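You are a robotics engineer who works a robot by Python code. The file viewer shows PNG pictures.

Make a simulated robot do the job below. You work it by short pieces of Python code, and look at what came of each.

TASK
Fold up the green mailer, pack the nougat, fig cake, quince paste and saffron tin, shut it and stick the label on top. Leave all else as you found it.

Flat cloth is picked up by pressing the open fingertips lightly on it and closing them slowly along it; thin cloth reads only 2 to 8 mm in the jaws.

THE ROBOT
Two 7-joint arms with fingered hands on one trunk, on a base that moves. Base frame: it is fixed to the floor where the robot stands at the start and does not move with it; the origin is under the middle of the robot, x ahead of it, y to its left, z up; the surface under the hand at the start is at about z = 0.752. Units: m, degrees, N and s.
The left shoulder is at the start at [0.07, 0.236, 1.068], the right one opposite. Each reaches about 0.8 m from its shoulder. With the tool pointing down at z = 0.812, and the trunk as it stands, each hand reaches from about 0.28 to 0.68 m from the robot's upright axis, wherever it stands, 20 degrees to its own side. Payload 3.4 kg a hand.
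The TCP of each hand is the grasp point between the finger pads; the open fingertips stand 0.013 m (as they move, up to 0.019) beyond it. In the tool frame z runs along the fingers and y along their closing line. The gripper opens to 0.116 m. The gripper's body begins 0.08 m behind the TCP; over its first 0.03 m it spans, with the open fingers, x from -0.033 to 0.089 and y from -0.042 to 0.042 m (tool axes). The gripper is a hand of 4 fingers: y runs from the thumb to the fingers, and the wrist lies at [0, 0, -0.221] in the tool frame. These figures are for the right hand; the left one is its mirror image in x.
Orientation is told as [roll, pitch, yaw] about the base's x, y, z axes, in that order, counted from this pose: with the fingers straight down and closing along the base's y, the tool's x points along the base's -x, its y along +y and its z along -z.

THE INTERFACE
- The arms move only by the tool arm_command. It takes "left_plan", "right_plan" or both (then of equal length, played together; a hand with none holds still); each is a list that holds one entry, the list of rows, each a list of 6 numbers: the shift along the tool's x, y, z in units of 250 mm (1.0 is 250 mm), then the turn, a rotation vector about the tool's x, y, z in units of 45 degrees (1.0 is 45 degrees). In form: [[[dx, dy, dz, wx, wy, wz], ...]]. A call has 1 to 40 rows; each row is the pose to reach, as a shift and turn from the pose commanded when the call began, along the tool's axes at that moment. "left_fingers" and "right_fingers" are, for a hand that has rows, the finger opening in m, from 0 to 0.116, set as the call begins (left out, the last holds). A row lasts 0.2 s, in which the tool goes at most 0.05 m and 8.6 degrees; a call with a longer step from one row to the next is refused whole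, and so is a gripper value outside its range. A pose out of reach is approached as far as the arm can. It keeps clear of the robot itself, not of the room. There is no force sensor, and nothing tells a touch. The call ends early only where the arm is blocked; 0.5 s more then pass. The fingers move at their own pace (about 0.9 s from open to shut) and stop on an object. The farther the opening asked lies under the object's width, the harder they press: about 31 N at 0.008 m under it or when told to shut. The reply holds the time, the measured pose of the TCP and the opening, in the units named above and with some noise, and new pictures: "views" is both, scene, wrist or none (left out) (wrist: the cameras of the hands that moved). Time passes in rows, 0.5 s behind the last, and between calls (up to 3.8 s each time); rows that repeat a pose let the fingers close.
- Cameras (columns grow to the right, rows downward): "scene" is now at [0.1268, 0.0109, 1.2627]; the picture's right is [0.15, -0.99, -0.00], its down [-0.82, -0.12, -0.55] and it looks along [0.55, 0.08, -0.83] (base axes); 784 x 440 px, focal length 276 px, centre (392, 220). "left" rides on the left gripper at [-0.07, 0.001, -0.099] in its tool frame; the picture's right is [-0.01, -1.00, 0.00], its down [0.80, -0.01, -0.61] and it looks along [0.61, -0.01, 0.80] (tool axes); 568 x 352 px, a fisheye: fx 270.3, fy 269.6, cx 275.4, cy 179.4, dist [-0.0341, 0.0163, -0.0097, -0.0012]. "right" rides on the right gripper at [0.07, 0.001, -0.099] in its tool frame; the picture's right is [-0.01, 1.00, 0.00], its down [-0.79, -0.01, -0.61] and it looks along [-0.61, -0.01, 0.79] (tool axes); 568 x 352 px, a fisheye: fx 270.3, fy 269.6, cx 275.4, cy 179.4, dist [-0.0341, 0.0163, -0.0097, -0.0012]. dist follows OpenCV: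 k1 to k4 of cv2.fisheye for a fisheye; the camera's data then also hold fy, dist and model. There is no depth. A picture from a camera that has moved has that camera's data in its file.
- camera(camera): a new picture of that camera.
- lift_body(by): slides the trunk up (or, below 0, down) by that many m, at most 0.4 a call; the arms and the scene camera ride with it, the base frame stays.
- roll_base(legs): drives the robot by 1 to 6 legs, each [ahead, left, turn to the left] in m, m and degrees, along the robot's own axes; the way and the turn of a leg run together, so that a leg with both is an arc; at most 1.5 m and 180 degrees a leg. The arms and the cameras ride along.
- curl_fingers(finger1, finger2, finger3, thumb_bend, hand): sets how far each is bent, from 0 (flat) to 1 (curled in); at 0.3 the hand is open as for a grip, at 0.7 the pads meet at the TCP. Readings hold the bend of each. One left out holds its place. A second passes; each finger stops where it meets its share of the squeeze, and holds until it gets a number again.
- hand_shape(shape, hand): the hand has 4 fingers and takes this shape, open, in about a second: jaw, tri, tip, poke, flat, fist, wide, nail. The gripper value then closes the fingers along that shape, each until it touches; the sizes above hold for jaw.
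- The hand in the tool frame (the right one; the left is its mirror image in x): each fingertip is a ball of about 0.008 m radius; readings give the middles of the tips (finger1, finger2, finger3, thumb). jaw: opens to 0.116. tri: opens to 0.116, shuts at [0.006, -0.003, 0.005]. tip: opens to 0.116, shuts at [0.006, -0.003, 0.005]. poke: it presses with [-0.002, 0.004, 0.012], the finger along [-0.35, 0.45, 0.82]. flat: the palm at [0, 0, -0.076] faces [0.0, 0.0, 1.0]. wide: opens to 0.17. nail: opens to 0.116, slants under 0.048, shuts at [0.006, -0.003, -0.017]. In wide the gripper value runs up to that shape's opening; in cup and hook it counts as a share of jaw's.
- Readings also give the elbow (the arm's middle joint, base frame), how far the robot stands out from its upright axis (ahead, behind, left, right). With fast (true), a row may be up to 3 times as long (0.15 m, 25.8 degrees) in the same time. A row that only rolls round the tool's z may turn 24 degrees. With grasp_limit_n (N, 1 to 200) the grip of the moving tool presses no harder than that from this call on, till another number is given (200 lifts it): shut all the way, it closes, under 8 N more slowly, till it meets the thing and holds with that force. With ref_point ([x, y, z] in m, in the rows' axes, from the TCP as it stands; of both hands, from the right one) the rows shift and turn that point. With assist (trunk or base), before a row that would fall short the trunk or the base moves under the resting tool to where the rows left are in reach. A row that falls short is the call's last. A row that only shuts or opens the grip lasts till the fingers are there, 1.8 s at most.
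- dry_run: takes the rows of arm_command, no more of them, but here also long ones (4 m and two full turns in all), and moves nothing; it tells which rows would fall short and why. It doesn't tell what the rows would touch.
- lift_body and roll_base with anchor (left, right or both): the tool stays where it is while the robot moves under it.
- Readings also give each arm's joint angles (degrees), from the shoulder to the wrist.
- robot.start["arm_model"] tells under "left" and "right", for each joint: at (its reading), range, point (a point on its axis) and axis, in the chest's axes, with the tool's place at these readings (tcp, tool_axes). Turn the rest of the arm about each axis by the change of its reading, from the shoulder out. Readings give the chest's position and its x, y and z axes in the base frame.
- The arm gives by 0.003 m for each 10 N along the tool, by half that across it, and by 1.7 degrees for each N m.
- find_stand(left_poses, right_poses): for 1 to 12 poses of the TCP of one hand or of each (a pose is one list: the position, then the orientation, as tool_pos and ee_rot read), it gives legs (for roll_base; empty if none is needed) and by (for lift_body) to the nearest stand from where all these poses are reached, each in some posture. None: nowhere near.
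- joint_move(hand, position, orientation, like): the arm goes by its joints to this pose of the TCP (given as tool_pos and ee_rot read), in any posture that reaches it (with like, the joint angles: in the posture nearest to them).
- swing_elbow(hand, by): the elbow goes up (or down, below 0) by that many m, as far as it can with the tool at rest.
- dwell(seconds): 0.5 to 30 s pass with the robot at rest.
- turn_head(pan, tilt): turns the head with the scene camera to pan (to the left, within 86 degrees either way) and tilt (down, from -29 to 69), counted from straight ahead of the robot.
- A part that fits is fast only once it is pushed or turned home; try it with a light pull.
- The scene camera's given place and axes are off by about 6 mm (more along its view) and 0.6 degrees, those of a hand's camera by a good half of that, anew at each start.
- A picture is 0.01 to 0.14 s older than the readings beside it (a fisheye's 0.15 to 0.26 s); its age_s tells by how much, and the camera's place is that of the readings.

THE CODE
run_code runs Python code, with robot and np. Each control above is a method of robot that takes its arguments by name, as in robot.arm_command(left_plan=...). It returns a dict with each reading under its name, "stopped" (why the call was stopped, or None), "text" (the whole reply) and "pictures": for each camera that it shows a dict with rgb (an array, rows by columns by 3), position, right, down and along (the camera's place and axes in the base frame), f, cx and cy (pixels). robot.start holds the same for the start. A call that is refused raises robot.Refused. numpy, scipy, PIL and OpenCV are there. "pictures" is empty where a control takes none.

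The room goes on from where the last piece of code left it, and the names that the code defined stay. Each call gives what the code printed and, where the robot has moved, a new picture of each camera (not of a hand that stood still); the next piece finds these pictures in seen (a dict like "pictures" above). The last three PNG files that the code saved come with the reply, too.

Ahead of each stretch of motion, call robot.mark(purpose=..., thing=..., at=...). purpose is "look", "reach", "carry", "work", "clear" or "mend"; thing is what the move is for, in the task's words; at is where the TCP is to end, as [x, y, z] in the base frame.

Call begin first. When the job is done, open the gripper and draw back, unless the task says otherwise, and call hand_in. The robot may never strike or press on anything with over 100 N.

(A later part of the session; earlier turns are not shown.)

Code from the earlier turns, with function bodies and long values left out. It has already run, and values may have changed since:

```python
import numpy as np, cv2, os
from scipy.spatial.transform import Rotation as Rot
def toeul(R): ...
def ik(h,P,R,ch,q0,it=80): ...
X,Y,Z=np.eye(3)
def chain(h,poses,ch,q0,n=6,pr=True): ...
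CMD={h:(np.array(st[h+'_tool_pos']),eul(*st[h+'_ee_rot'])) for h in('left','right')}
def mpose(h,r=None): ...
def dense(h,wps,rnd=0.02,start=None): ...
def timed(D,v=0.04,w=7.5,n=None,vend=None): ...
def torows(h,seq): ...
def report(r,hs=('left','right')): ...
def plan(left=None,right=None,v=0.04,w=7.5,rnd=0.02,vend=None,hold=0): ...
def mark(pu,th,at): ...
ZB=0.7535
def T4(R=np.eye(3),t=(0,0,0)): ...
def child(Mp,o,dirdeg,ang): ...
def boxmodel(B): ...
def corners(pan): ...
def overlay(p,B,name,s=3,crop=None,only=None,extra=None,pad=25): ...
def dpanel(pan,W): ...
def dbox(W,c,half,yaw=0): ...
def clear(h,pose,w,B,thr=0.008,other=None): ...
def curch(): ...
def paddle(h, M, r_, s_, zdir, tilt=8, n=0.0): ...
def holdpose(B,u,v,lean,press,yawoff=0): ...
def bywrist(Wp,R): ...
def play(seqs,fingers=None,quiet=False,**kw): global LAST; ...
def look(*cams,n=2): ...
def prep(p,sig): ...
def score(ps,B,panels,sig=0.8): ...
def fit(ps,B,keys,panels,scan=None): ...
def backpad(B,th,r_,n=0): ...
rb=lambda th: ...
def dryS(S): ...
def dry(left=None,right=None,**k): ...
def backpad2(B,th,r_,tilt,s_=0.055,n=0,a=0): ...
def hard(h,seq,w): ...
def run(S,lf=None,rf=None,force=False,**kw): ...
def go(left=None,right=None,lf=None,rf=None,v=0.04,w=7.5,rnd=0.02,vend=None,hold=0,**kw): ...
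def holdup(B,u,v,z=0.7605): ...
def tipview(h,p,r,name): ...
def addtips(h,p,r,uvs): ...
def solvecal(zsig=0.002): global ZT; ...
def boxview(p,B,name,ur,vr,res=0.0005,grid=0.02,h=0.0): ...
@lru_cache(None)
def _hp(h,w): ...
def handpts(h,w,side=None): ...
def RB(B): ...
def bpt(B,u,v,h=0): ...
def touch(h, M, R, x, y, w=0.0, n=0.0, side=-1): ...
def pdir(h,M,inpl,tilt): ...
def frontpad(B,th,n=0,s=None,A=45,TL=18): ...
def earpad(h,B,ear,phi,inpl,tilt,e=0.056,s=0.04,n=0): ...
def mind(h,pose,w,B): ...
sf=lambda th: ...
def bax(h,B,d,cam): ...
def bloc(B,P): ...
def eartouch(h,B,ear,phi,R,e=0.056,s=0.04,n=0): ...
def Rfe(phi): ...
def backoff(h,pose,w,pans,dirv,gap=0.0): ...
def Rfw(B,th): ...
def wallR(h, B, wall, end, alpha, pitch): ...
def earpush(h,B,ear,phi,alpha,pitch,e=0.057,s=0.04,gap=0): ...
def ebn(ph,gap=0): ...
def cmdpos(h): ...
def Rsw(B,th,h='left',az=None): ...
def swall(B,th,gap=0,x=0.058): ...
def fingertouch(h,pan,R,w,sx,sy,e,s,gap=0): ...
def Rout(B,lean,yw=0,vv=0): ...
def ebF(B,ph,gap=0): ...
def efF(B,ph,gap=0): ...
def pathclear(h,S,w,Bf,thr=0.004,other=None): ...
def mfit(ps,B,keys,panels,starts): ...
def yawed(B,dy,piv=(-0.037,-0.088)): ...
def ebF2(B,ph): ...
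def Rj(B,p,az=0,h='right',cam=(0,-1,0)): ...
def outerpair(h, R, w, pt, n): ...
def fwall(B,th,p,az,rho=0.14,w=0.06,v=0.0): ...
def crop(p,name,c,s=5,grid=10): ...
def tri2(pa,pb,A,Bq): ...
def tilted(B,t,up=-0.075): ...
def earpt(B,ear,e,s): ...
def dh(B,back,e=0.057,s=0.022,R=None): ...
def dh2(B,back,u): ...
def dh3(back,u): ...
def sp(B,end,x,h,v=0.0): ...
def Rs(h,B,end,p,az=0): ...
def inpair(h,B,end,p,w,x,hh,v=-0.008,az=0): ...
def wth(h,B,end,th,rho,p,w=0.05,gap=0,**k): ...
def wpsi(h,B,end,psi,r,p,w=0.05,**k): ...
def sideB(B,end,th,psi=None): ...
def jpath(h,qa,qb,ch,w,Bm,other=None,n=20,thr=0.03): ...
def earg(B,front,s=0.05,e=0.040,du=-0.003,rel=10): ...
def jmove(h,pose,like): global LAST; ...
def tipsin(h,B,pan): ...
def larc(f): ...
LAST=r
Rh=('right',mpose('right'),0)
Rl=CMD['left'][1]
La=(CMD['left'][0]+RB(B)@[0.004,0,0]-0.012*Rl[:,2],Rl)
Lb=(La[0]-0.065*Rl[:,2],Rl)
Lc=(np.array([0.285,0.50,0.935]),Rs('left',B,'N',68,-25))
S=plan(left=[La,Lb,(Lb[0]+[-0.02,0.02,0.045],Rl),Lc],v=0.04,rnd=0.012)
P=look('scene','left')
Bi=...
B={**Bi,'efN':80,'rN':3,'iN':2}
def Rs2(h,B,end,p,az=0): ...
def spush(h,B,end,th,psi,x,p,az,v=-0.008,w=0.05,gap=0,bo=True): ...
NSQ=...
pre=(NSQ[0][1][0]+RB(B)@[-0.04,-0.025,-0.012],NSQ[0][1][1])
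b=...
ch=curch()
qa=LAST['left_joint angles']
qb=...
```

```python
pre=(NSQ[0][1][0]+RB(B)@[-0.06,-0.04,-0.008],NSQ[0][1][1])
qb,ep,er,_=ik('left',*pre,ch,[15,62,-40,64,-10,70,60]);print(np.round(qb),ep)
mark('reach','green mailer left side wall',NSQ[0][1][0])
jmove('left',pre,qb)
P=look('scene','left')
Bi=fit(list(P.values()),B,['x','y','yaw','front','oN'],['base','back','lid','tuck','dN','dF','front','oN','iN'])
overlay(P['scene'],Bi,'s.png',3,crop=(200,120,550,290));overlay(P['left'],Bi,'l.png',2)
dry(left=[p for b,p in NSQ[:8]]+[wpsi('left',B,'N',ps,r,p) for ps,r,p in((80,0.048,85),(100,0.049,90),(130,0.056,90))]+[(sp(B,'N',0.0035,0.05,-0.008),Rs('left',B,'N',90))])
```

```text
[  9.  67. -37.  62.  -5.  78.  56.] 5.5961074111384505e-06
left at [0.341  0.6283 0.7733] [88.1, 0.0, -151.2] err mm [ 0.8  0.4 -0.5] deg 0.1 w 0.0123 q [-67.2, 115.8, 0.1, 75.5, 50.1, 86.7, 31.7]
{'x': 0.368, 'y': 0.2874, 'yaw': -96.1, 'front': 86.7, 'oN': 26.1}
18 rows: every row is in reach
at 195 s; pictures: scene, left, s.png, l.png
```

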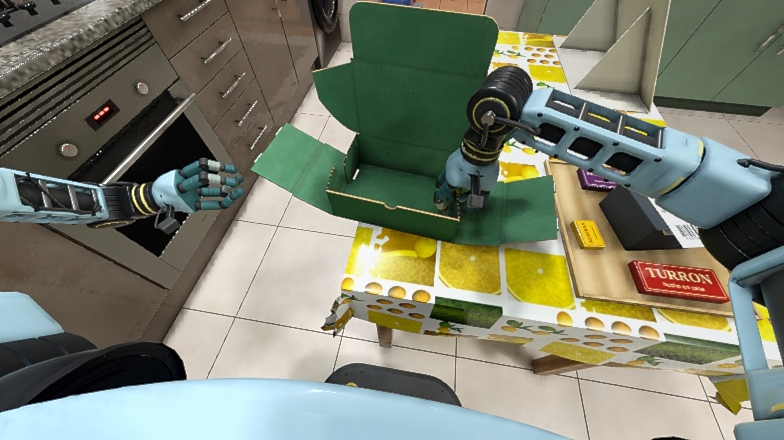

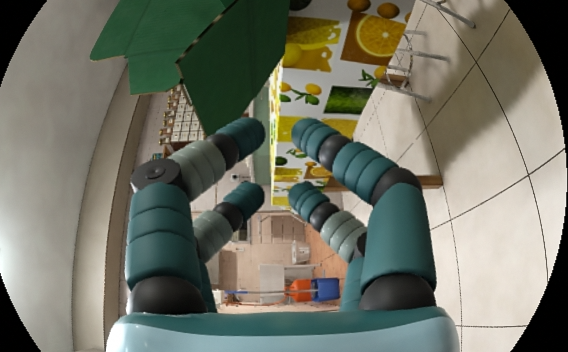

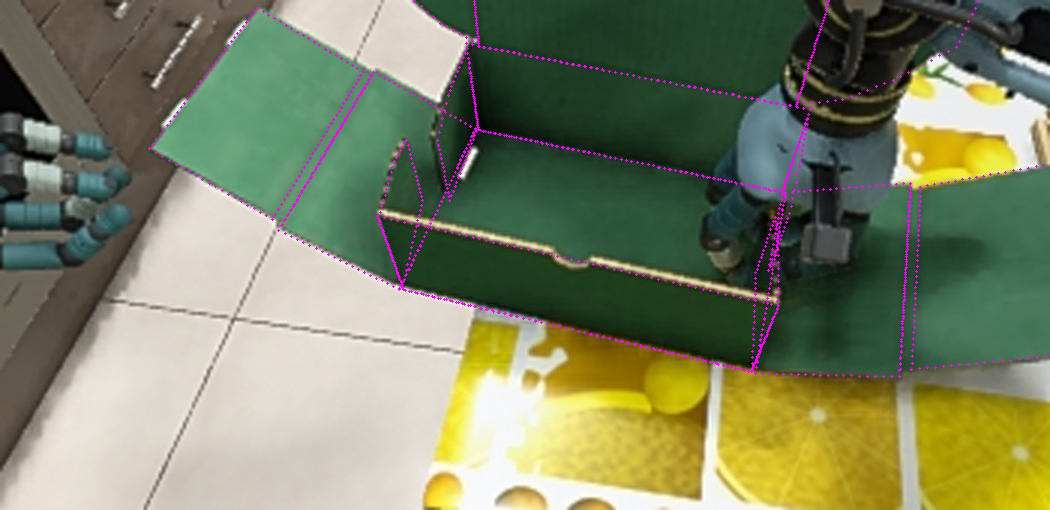

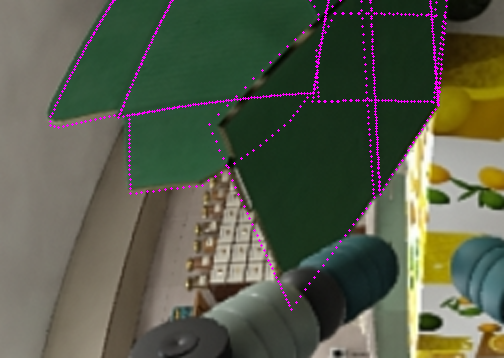

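```python
report(LAST);print(LAST['chest position'],LAST['right_fingertips'],LAST['left_elbow'],LAST['right_elbow'],LAST['trunk travel left (down, up)'])
print(LAST['text'][-600:])
```

```text
left at [0.341  0.6283 0.7733] [88.1, 0.0, -151.2] err mm [ 0.8  0.4 -0.5] deg 0.1 w 0.0123 q [-67.2, 115.8, 0.1, 75.5, 50.1, 86.7, 31.7]
right at [0.3555 0.1725 0.7744] [2.2, -0.2, 1.1] err mm [-0.6  1.2  3.2] deg 0.3 w 0.0003 q [83.4, 31.0, -84.3, 99.0, -94.7, 90.9, 156.8]
[-0.1047, 0.2446, 1.0096] [[0.0189, 0.0169, 0.0051], [-0.0188, 0.0057, -0.0013], [-0.0199, -0.007, -0.0022], [0.0194, 0.0038, -0.0021]] [0.0802, 0.727, 1.0277] [0.2122, -0.1049, 0.9844] [-0.577, 0.363]
ht_gripper_width: 0.0003
right_shape: fingers
right_bend: [0.63, 0.72, 0.72, 0.79]
right_fingertips: [[0.0189, 0.0169, 0.0051], [-0.0188, 0.0057, -0.0013], [-0.0199, -0.007, -0.0022], [0.0194, 0.0038, -0.0021]]
right_joint angles: [83.4, 31.0, -84.3, 99.0, -94.7, 90.9, 156.8]
right_elbow: [0.2122, -0.1049, 0.9844]
trunk travel left (down, up): [-0.577, 0.363]
robot x, y, heading: [-0.1075, 0.243, 0.5]
stands out: [0.508, 0.263, 0.631, 0.414]
chest position: [-0.1047, 0.2446, 1.0096]
chest axes: [[1.0, 0.0066, -0.0013], [-0.0066, 1.0, -0.0013], [0.0013, 0.0013, 1.0]]
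head pan, tilt: [8.5, 56.2]
at 195 s; pictures: none, as the robot has not moved
```

```python
B={**Bi}
NSQ=[spush('left',B,'N',*a) for a in((24,None,0.064,2,35,-0.035),(40,None,0.063,10,32,-0.032),(60,None,0.061,25,24,-0.025))]
mark('work','green mailer left side wall',NSQ[-1][1][0])
go(left=[(NSQ[0][1][0]-[0,0,0.006],NSQ[0][1][1])]+[p for b,p in NSQ[1:]],lf=0.05,v=0.025,rnd=0.008);report(LAST,['right'])
P=look('scene','left','right')
Bi=mfit(list(P.values()),{**B,'oN':60,'efN':86,'pitch':0,'z':ZB},['x','y','z','yaw','pitch','front','oN','efN'],['base','back','lid','tuck','dN','dF','front','oN','iN','efN'],[{},dict(oN=50,pitch=4,z=ZB+0.008)])
overlay(P['scene'],Bi,'s.png',3,crop=(200,60,550,290));overlay(P['left'],Bi,'l.png',2)
```

```text
left at [0.3758 0.5103 0.8558] [65.0, -0.1, -162.1] err mm [-0.3 -0.   0.6] deg 0.1 w 0.0499 q [-53.1, 109.4, 22.2, 95.0, 3.4, 50.9, 67.0]
right at [0.3556 0.1726 0.7743] [2.2, -0.2, 1.2] err mm [-0.5  1.3  3.1] deg 0.3 w 0.0002 q [78.0, 30.5, -88.4, 97.1, -100.2, 84.6, 156.0]
1145.9 {'x': 0.3681, 'y': 0.2879, 'z': 0.7538, 'yaw': -96.7, 'pitch': 0.5, 'front': 88.2, 'oN': 59.7, 'efN': 86.3}
at 198 s; pictures: scene, left, s.png, l.png
```

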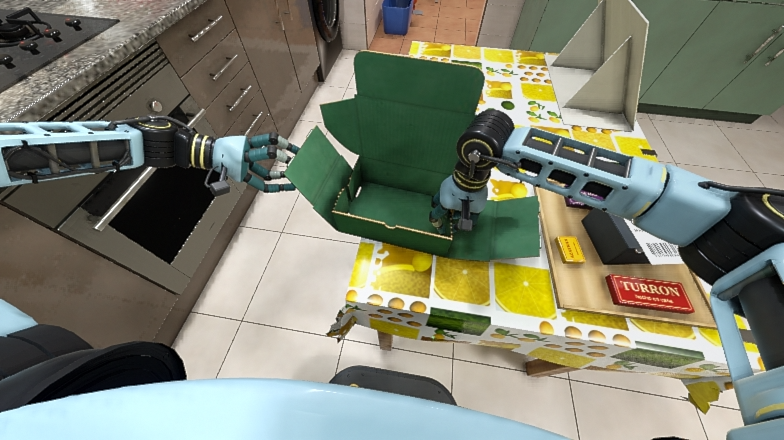

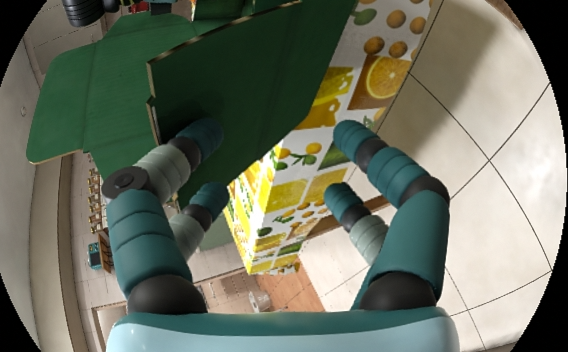

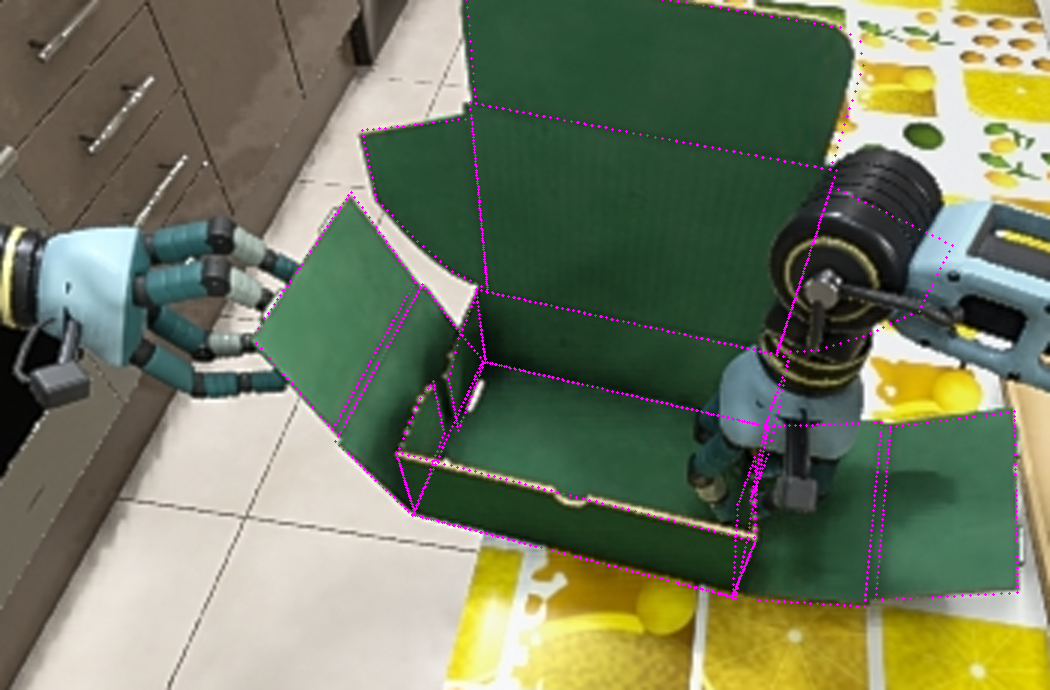

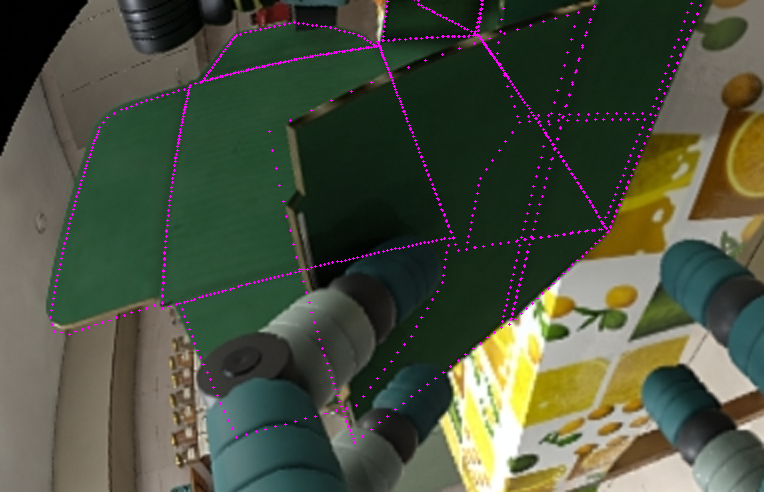

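```python
B={**Bi,'pitch':0,'z':ZB}
NSQ=[spush('left',B,'N',*a) for a in((73,None,0.060,36,17,-0.02),(86,None,0.058,46,12,-0.015),(90,20,0.054,58,7,-0.012),(90,40,0.051,68,4,-0.01),(90,60,0.049,77,2))]
rest=[wpsi('left',B,'N',ps,r,p) for ps,r,p in((80,0.048,85),(100,0.049,90),(130,0.056,90))]+[(sp(B,'N',0.0035,0.05,-0.008),Rs('left',B,'N',90))]
print(dry(left=[p for b,p in NSQ]+rest))
mark('work','green mailer left side wall',NSQ[-1][1][0])
go(left=[p for b,p in NSQ[:3]],v=0.022,rnd=0.006);report(LAST,['right'])
P=look('scene','left','right')
Bi=mfit(list(P.values()),{**sideB(B,'N',90,20),'efN':90},['x','y','z','yaw','pitch','front','oN','rN'],['base','back','lid','tuck','dN','dF','front','oN','iN'],[{},dict(oN=86,pitch=3,z=ZB+0.006,rN=3),dict(oN=95,rN=0,iN=2)])
overlay(P['scene'],Bi,'s.png',3,crop=(220,40,550,290));overlay(P['left'],Bi,'l.png',2)
```

```text
13 rows: left hand would fall short: row 12 (row 12: joint 1, 2 at its end (1 is at the shoulder); short by 0.018 m and 0.0 degrees; another posture of the arm reaches the last pose; with assist the robot looks for a place from which the rows are in reach)
False
left at [0.3816 0.4285 0.8857] [32.1, 0.0, -179.8] err mm [1.2 0.5 0.5] deg 0.2 w 0.0502 q [-43.0, 140.2, 23.9, 97.6, -16.7, 50.5, 94.6]
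right at [0.355  0.1707 0.7779] [2.2, -0.4, 0.9] err mm [-1.1 -0.6  6.7] deg 0.6 w 0.0014 q [78.0, 30.8, -88.4, 97.3, -100.3, 84.6, 156.1]
714.1 {'x': 0.3741, 'y': 0.2849, 'z': 0.7513, 'yaw': -97.5, 'pitch': 0.8, 'front': 91.1, 'oN': 94.3, 'rN': 0.4}
at 199 s; pictures: scene, left, s.png, l.png
```

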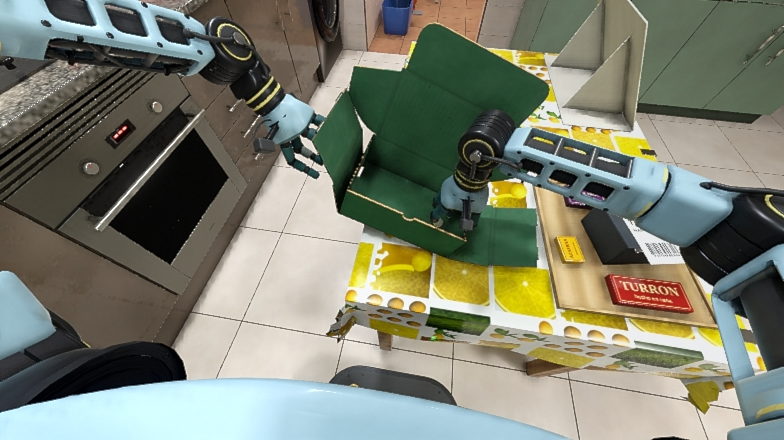

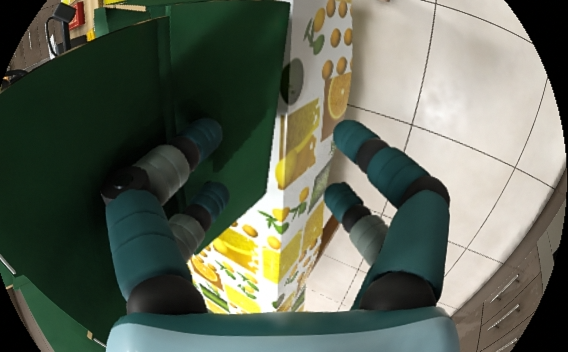

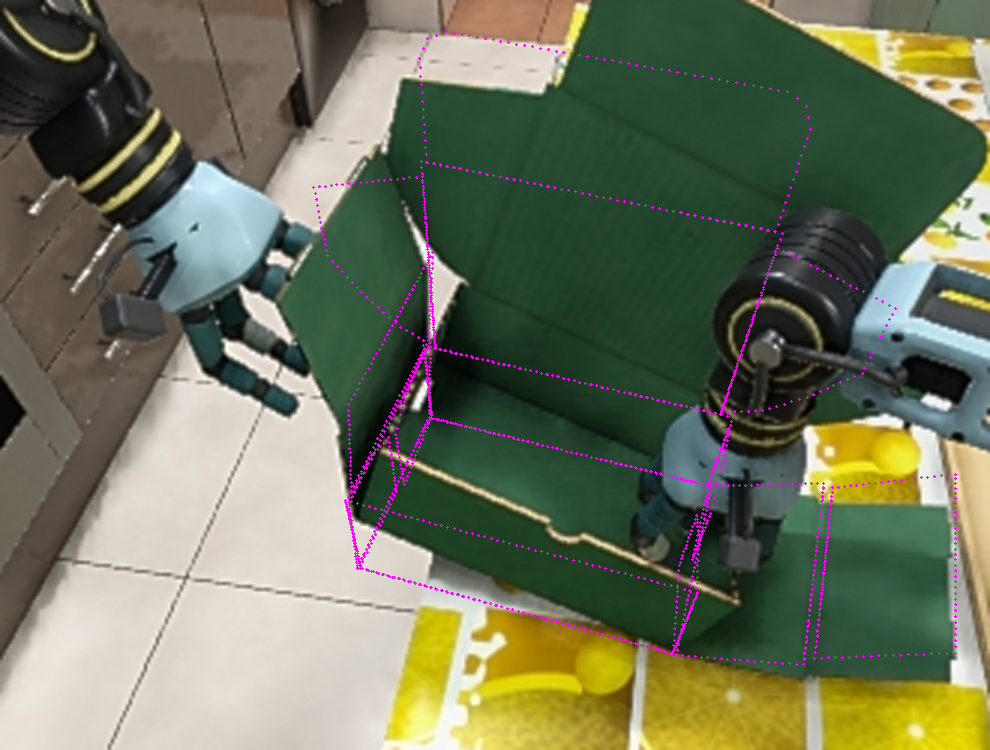

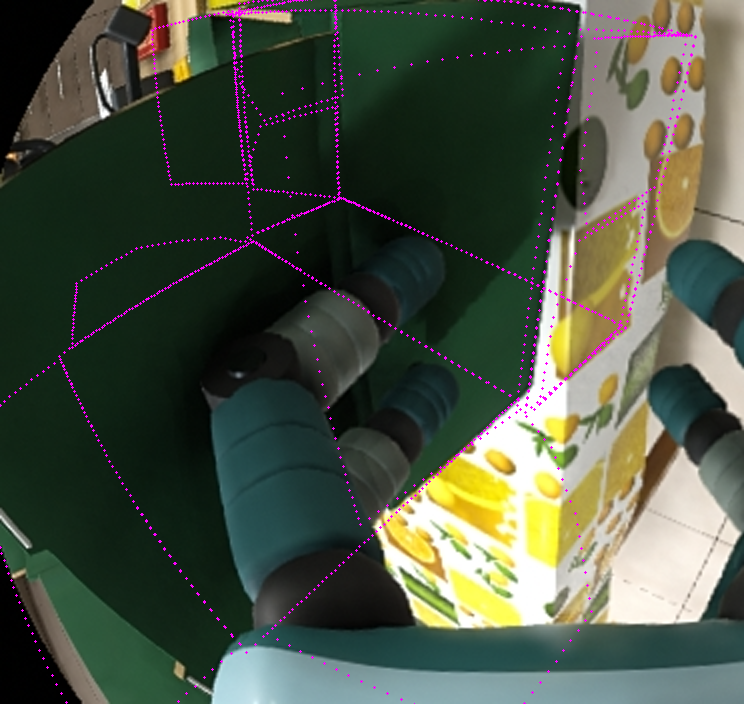

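```python
def tipped(B,t):
    p=bpt(B,0.118,0);Rt=Rot.from_rotvec(RB(B)@Y*np.radians(t)).as_matrix();c=p+Rt@(bpt(B,0,0)-p)
    return {**B,'x':c[0],'y':c[1],'z':c[2],'pitch':t}
st=[{k:v for k,v in tipped({**B,'yaw':yw},t).items() if k in('x','y','z','pitch','yaw')}|dict(oN=o,oF=10-t*0+t) for t,o in((12,76),(15,72),(18,68)) for yw in(-96,-99)]
Bi=mfit(list(P.values()),{**B,'efN':88,'rN':3,'iN':2},['x','y','z','yaw','pitch','back','lid','front','oN'],['base','back','lid','tuck','dN','dF','front','oN','iN'],st)
Bi=fit(list(P.values()),Bi,['dN','rN','oN'],['dN','oN','iN'])
overlay(P['scene'],Bi,'s.png',3,crop=(220,0,570,290));crop(P['scene'],'a.png',(290,50,420,230),6);crop(P['right'],'b.png',(0,0,568,352),2,20)
print(LAST['right_fingertips'])
print(bloc(B,corners(boxmodel(Bi)['iN'])[1]),bloc(B,corners(boxmodel(Bi)['dN'])[3]))
```

```text
1080.2 {'x': 0.3678, 'y': 0.2788, 'z': 0.7899, 'yaw': -96.7, 'pitch': 17.9, 'back': 92.6, 'lid': -2.5, 'front': 90.7, 'oN': 71.6}
{'dN': 0.9, 'rN': -4.4, 'oN': 74.7}
[[0.0189, 0.0169, 0.0051], [-0.0195, 0.0044, -0.0029], [-0.0193, -0.0096, -0.0009], [0.0184, 0.0014, 0.0003]]
[-0.09939337  0.07082016  0.24400957] [-0.11856694  0.07226662  0.23190905]
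at 199 s; pictures: s.png, a.png, b.png
```

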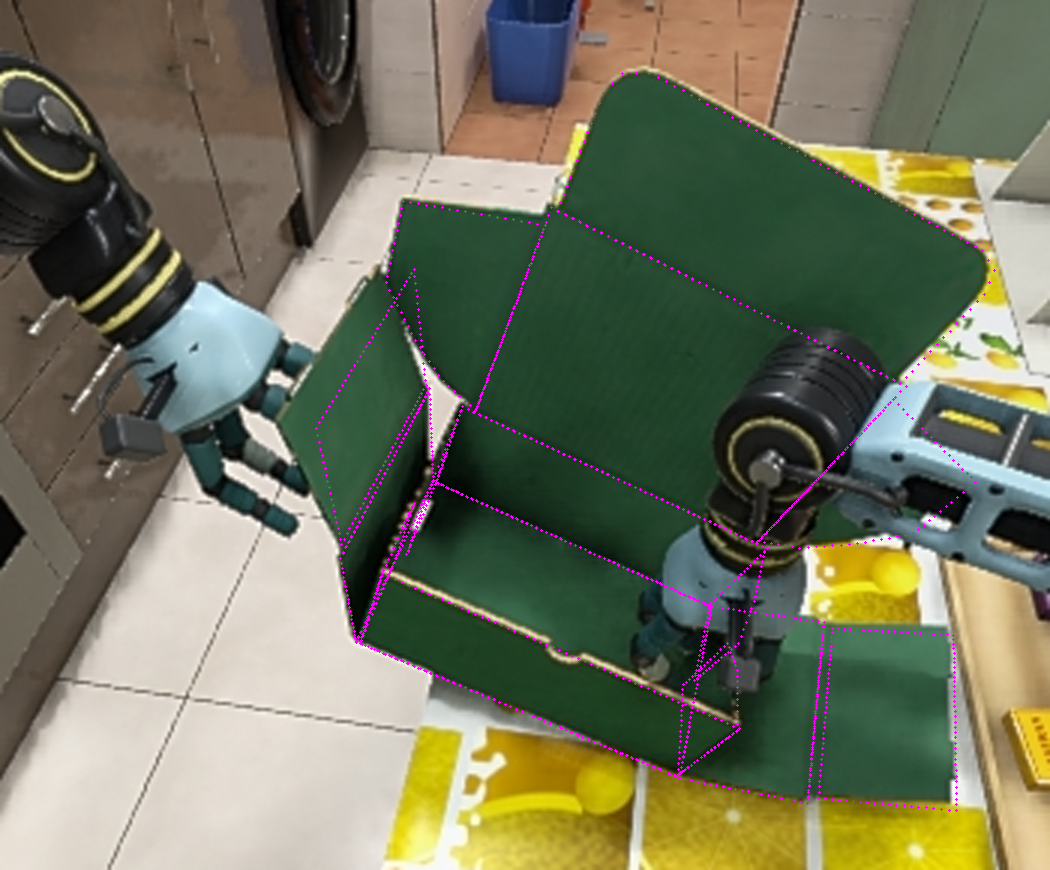

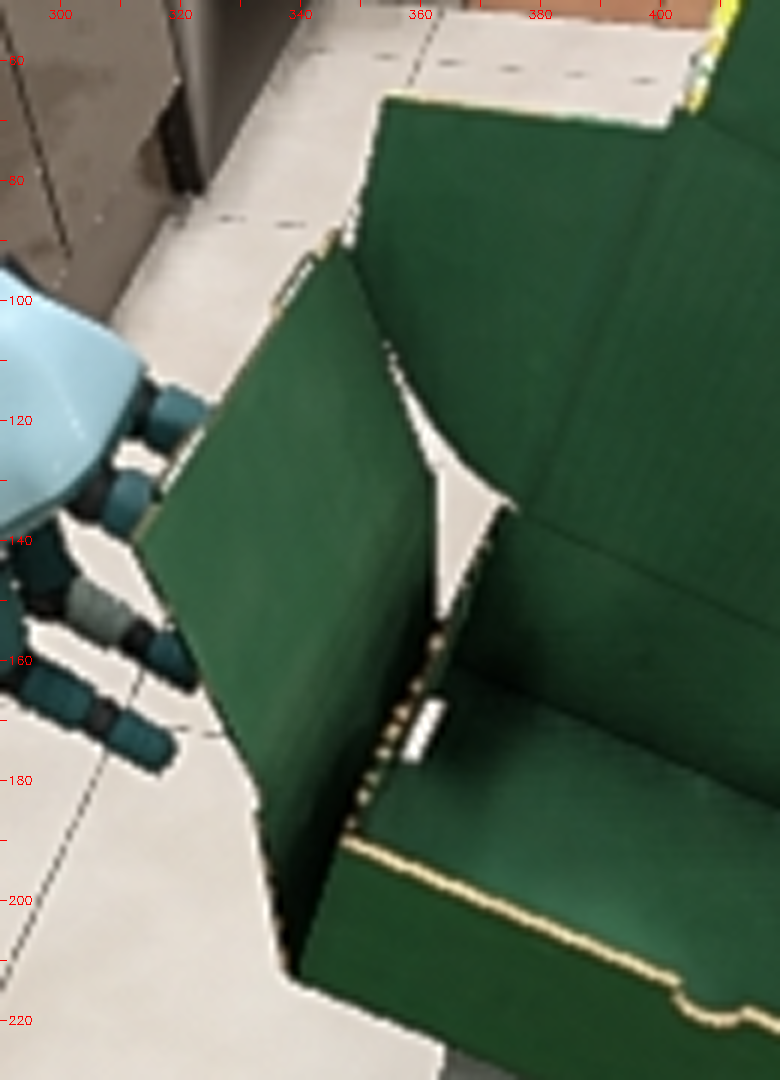

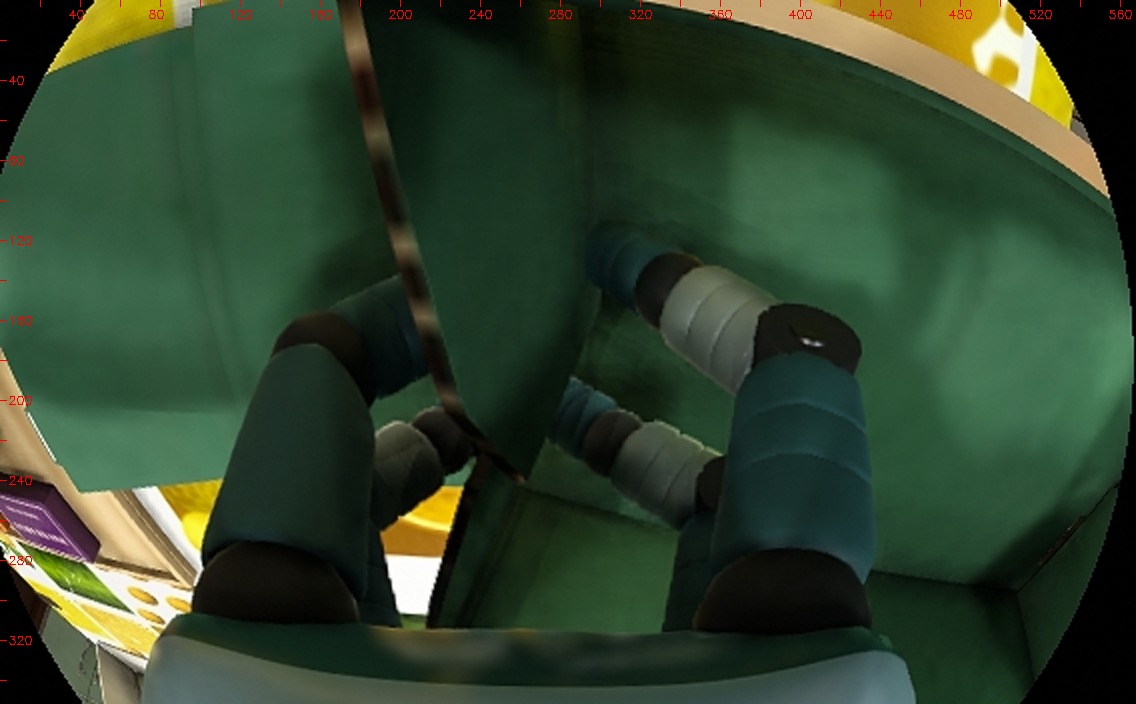

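```python
W=[spush('left',B,'N',*a)[1] for a in((86,None,0.058,46,12,-0.015),(70,None,0.060,34,19,-0.02),(52,None,0.066,22,28,-0.03))]
R3=Rs2('left',B,'N',14,38)
W3=outerpair('left',R3,0.05,bpt(B,-0.295,-0.055,0.115),Z)
mark('mend','green mailer left side wall',W3[0])
go(left=W+[W3],v=0.025,rnd=0.008);report(LAST,['right']);print(LAST['right_fingertips'])
P=look('scene','left','right')
Bi=mfit(list(P.values()),{**B,'oN':35,'efN':84,'rN':0,'iN':0},['x','y','yaw','back','lid','front','oN','rN'],['base','back','lid','tuck','dN','dF','front','oN','iN'],[{},dict(oN=42,rN=-5),dict(oN=30,y=0.283)])
overlay(P['scene'],Bi,'s.png',3,crop=(220,30,570,290))
```

```text
left at [0.3411 0.5989 0.8368] [76.2, 0.0, -148.9] err mm [ 0.   0.7 -0.9] deg 0.3 w 0.0501 q [-44.9, 81.9, 18.3, 92.9, -7.3, 56.2, 67.3]
right at [0.3564 0.1749 0.7752] [2.1, -0.3, 1.2] err mm [0.3 3.6 4. ] deg 0.3 w 0.0 q [78.1, 30.5, -88.3, 97.1, -100.1, 84.7, 155.9]
[[0.0189, 0.0169, 0.0051], [-0.0194, 0.0051, -0.0028], [-0.0193, -0.0076, -0.0018], [0.0186, 0.0029, -0.0015]]
1008.1 {'x': 0.3707, 'y': 0.2882, 'yaw': -96.2, 'back': 93.0, 'lid': -1.9, 'front': 84.7, 'oN': 32.4, 'rN': -1.5}
at 203 s; pictures: scene, left, s.png
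```

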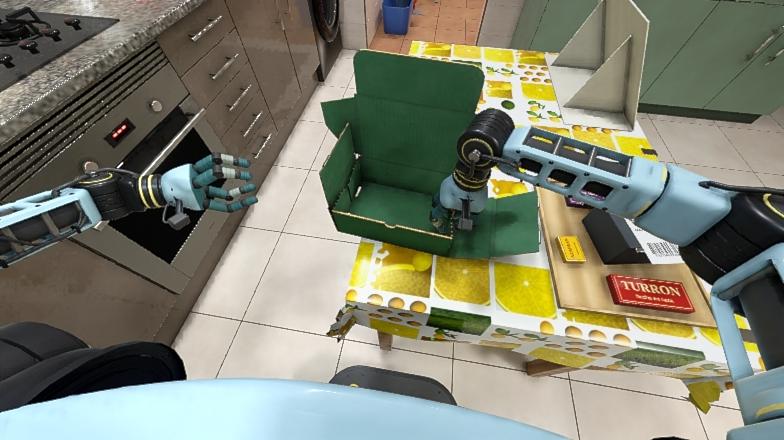

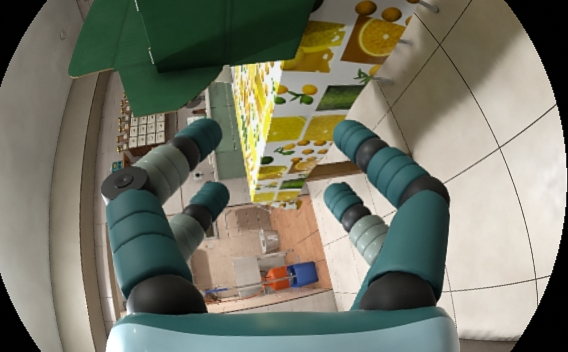

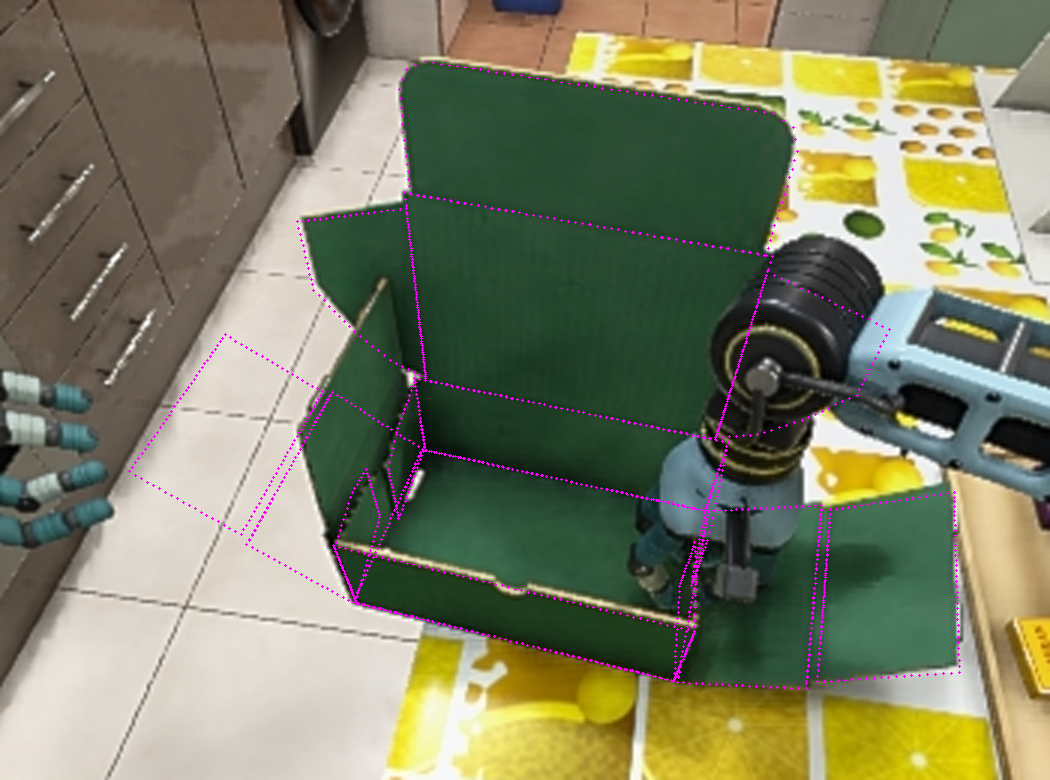

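```python
Bi=mfit(list(P.values()),{**Bi,'oN':80,'efN':89,'rN':0,'iN':0,'front':87},['x','y','yaw','back','lid','front','oN','rN','dN'],['base','back','lid','tuck','dN','dF','front','oN','iN'],[{},dict(oN=85,rN=-5),dict(oN=76,rN=3),dict(oN=88,rN=-10)])
overlay(P['scene'],Bi,'s.png',6,crop=(300,80,420,245));crop(P['scene'],'a.png',(300,80,420,245),6);overlay(P['left'],Bi,'l.png',4,crop=(50,0,340,130))
print(bloc(Bi,corners(boxmodel(Bi)['iN'])[1]),bloc(Bi,corners(boxmodel(Bi)['dN'])[3]))
```

```text
1134.4 {'x': 0.3704, 'y': 0.2877, 'yaw': -95.9, 'back': 89.8, 'lid': 1.2, 'front': 84.4, 'oN': 87.3, 'rN': 1.5, 'dN': -2.5}
[-0.12394265  0.07        0.17138318] [-0.18142811  0.07905232  0.14704579]
at 203 s; pictures: s.png, a.png, l.png
```

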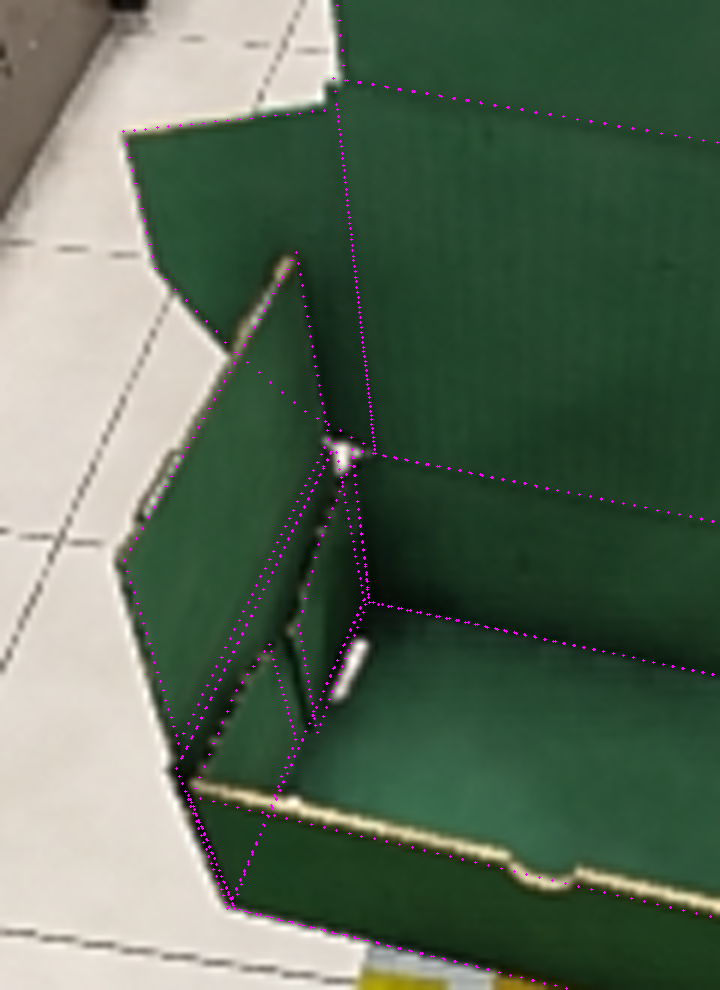

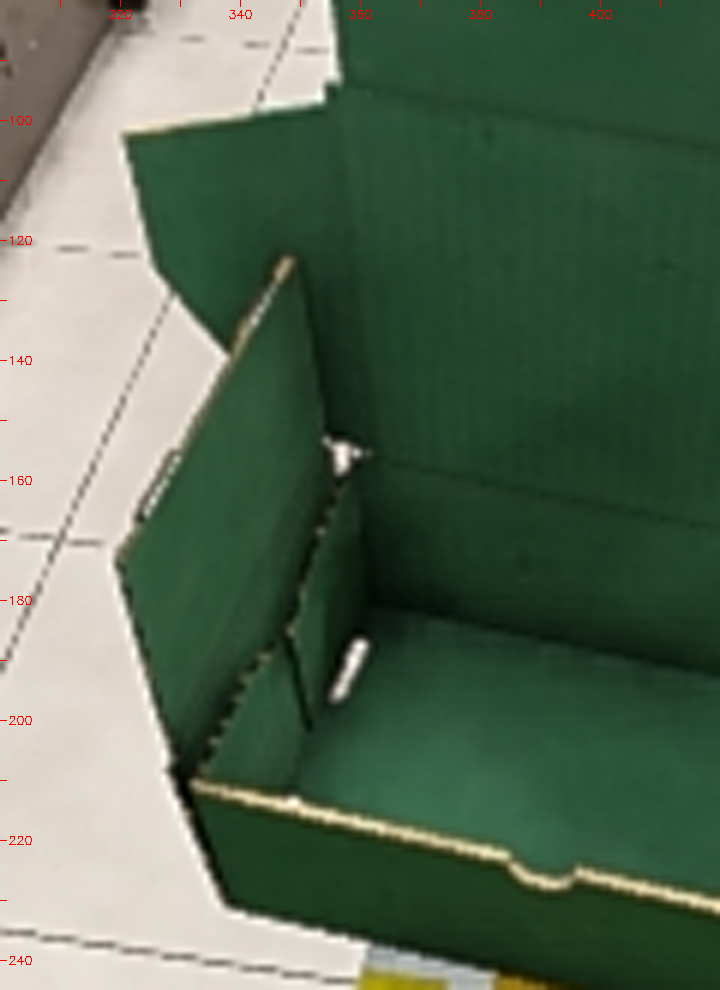

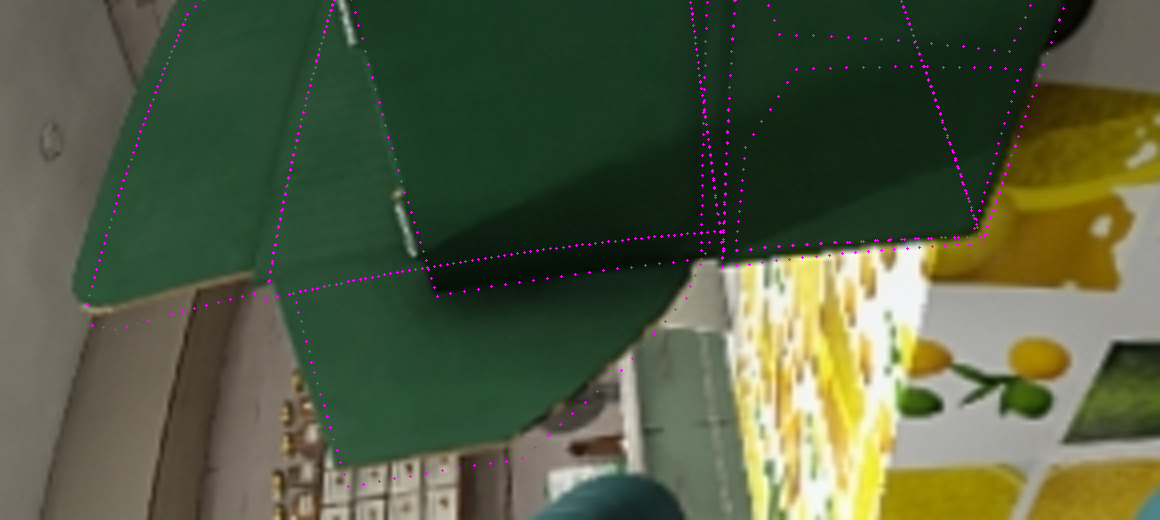

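```python
B={**Bi,'front':86,'back':92.5,'lid':-2,'dN':0}
R_=Rs2('left',B,'N',44,14)
ap=spush('left',B,'N',87,2,0.062,44,14,-0.015,gap=0.03)[1]
NSQ=[spush('left',B,'N',*a)[1] for a in((88,2,0.061,48,12,-0.015),(90,20,0.057,58,7,-0.012),(90,40,0.053,68,4,-0.01),(90,60,0.050,77,2))]
rest=[wpsi('left',B,'N',ps,r,p) for ps,r,p in((80,0.049,85),(100,0.049,90),(130,0.056,90))]+[(sp(B,'N',0.0035,0.05,-0.008),Rs('left',B,'N',90))]
dry(left=[ap]+NSQ+rest);print(LAST['left_elbow'])
ch=curch();chain('left',[ap]+NSQ+rest,ch,LAST['left_joint angles'])
```

```text
15 rows: every row is in reach
[-0.0424, 0.7518, 1.0307]
[0.386 0.481 0.885] [-43. 128.  18.  94.  -6.  52.  82.] err 0.000 0.0 elbow [0.1  0.69 1.18]
[0.382 0.45  0.887] [-44. 131.  23.  98. -12.  50.  90.] err 0.000 0.0 elbow [0.11 0.68 1.19]
[0.381 0.427 0.888] [-47. 135.  32.  98. -27.  52. 103.] err 0.000 0.0 elbow [0.12 0.67 1.19]
[0.377 0.411 0.883] [-50. 139.  39.  98. -40.  56. 115.] err 0.000 0.0 elbow [0.14 0.65 1.19]
[0.375 0.398 0.875] [-53. 143.  45.  99. -51.  60. 126.] err 0.000 0.0 elbow [0.16 0.63 1.19]
[0.373 0.389 0.863] [-59. 146.  52.  98. -62.  66. 134.] err 0.002 0.5 elbow [0.17 0.62 1.18]
[0.372 0.384 0.848] [-65. 146.  58.  98. -70.  71. 140.] err 0.011 2.1 elbow [0.18 0.62 1.16]
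[0.372 0.384 0.817] [-65. 146.  55.  97. -71.  66. 140.] err 0.025 3.8 elbow [0.18 0.62 1.16]
[0.374 0.402 0.804] [-65. 146.  51.  97. -71.  64. 138.] err 0.016 2.4 elbow [0.18 0.62 1.15]
at 203 s; pictures: scene
```

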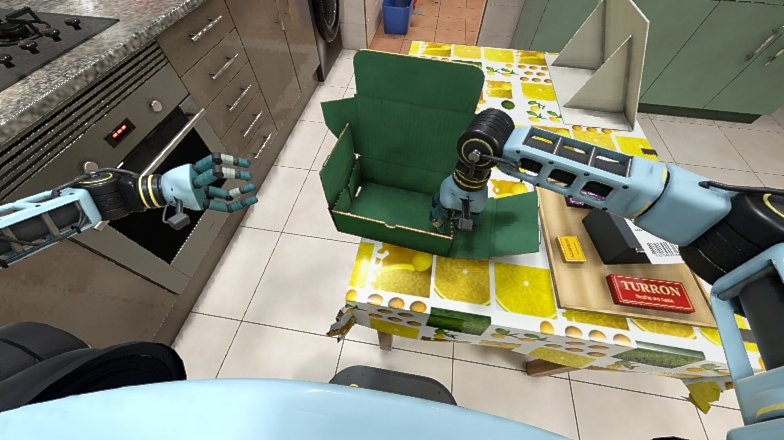

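```python
mark('reach','green mailer left side wall',NSQ[0][0])
r=robot.swing_elbow(hand='left',by=-0.09);LAST=r;report(r);print(r['left_elbow'],r['chest position'])
chain('left',[ap]+NSQ[-1:]+rest,curch(),LAST['left_joint angles'])
ok=dry(left=[ap]+NSQ+rest)
if ok:
    mark('work','green mailer left side wall',NSQ[-1][0])
    go(left=[ap]+NSQ[:3],v=0.03,rnd=0.006,vend=(0.04,0.012));report(LAST,['right'])
    P=look('scene','left','right')
    Bi=mfit(list(P.values()),{**sideB(B,'N',90,40),'efN':90},['x','y','z','yaw','pitch','front','oN','rN'],['base','back','lid','tuck','dN','dF','front','oN','iN'],[{},dict(oN=88,pitch=3,z=ZB+0.006,rN=10),dict(oN=92,rN=15)])
    overlay(P['scene'],Bi,'s.png',3,crop=(220,30,550,290));overlay(P['left'],Bi,'l.png',2)
```

```text
left at [0.3398 0.5994 0.8373] [76.2, 0.0, -148.9] err mm [-1.3  1.2 -0.4] deg 0.3 w 0.0501 q [-23.3, 60.1, 17.3, 92.6, -40.0, 64.6, 88.8]
right at [0.3564 0.1749 0.7751] [2.1, -0.3, 1.1] err mm [0.3 3.6 3.9] deg 0.4 w 0.0 q [78.0, 30.5, -88.4, 97.0, -100.3, 84.6, 155.9]
[-0.0641, 0.7222, 0.9413] [-0.1057, 0.2451, 1.071]
[0.386 0.481 0.885] [ 46.  64. -39.  94. -67.  78. 118.] err 0.000 0.0 elbow [0.07 0.72 0.99]
[0.375 0.398 0.875] [ 92.  47. -89.  99. -79.  83. 137.] err 0.000 0.0 elbow [0.16 0.66 1.08]
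[0.373 0.389 0.863] [ 97.  42. -96.  98. -82.  84. 140.] err 0.000 0.0 elbow [0.18 0.64 1.09]
[0.372 0.384 0.848] [  98.   38. -100.   98.  -85.   84.  143.] err 0.000 0.0 elbow [0.19 0.63 1.1 ]
[0.372 0.384 0.817] [  95.   37. -102.   97.  -87.   81.  143.] err 0.000 0.0 elbow [0.19 0.63 1.09]
[0.374 0.402 0.804] [  93.   40. -102.   97.  -89.   80.  141.] err 0.000 0.0 elbow [0.19 0.64 1.08]
15 rows: every row is in reach
left at [0.3781 0.412  0.8847] [21.8, 0.0, 178.0] err mm [1.1 1.4 1.2] deg 0.2 w 0.0503 q [59.9, 45.3, -46.9, 99.2, -92.0, 97.8, 134.1]
right at [0.3565 0.1748 0.7751] [2.1, -0.3, 1.2] err mm [0.4 3.5 3.9] deg 0.3 w 0.0 q [78.0, 30.5, -88.4, 97.2, -100.3, 84.6, 156.0]
1377.1 {'x': 0.3701, 'y': 0.2877, 'z': 0.753, 'yaw': -95.5, 'pitch': 0.0, 'front': 89.5, 'oN': 87.1, 'rN': 20.3}
at 208 s; pictures: scene, left, s.png, l.png
```

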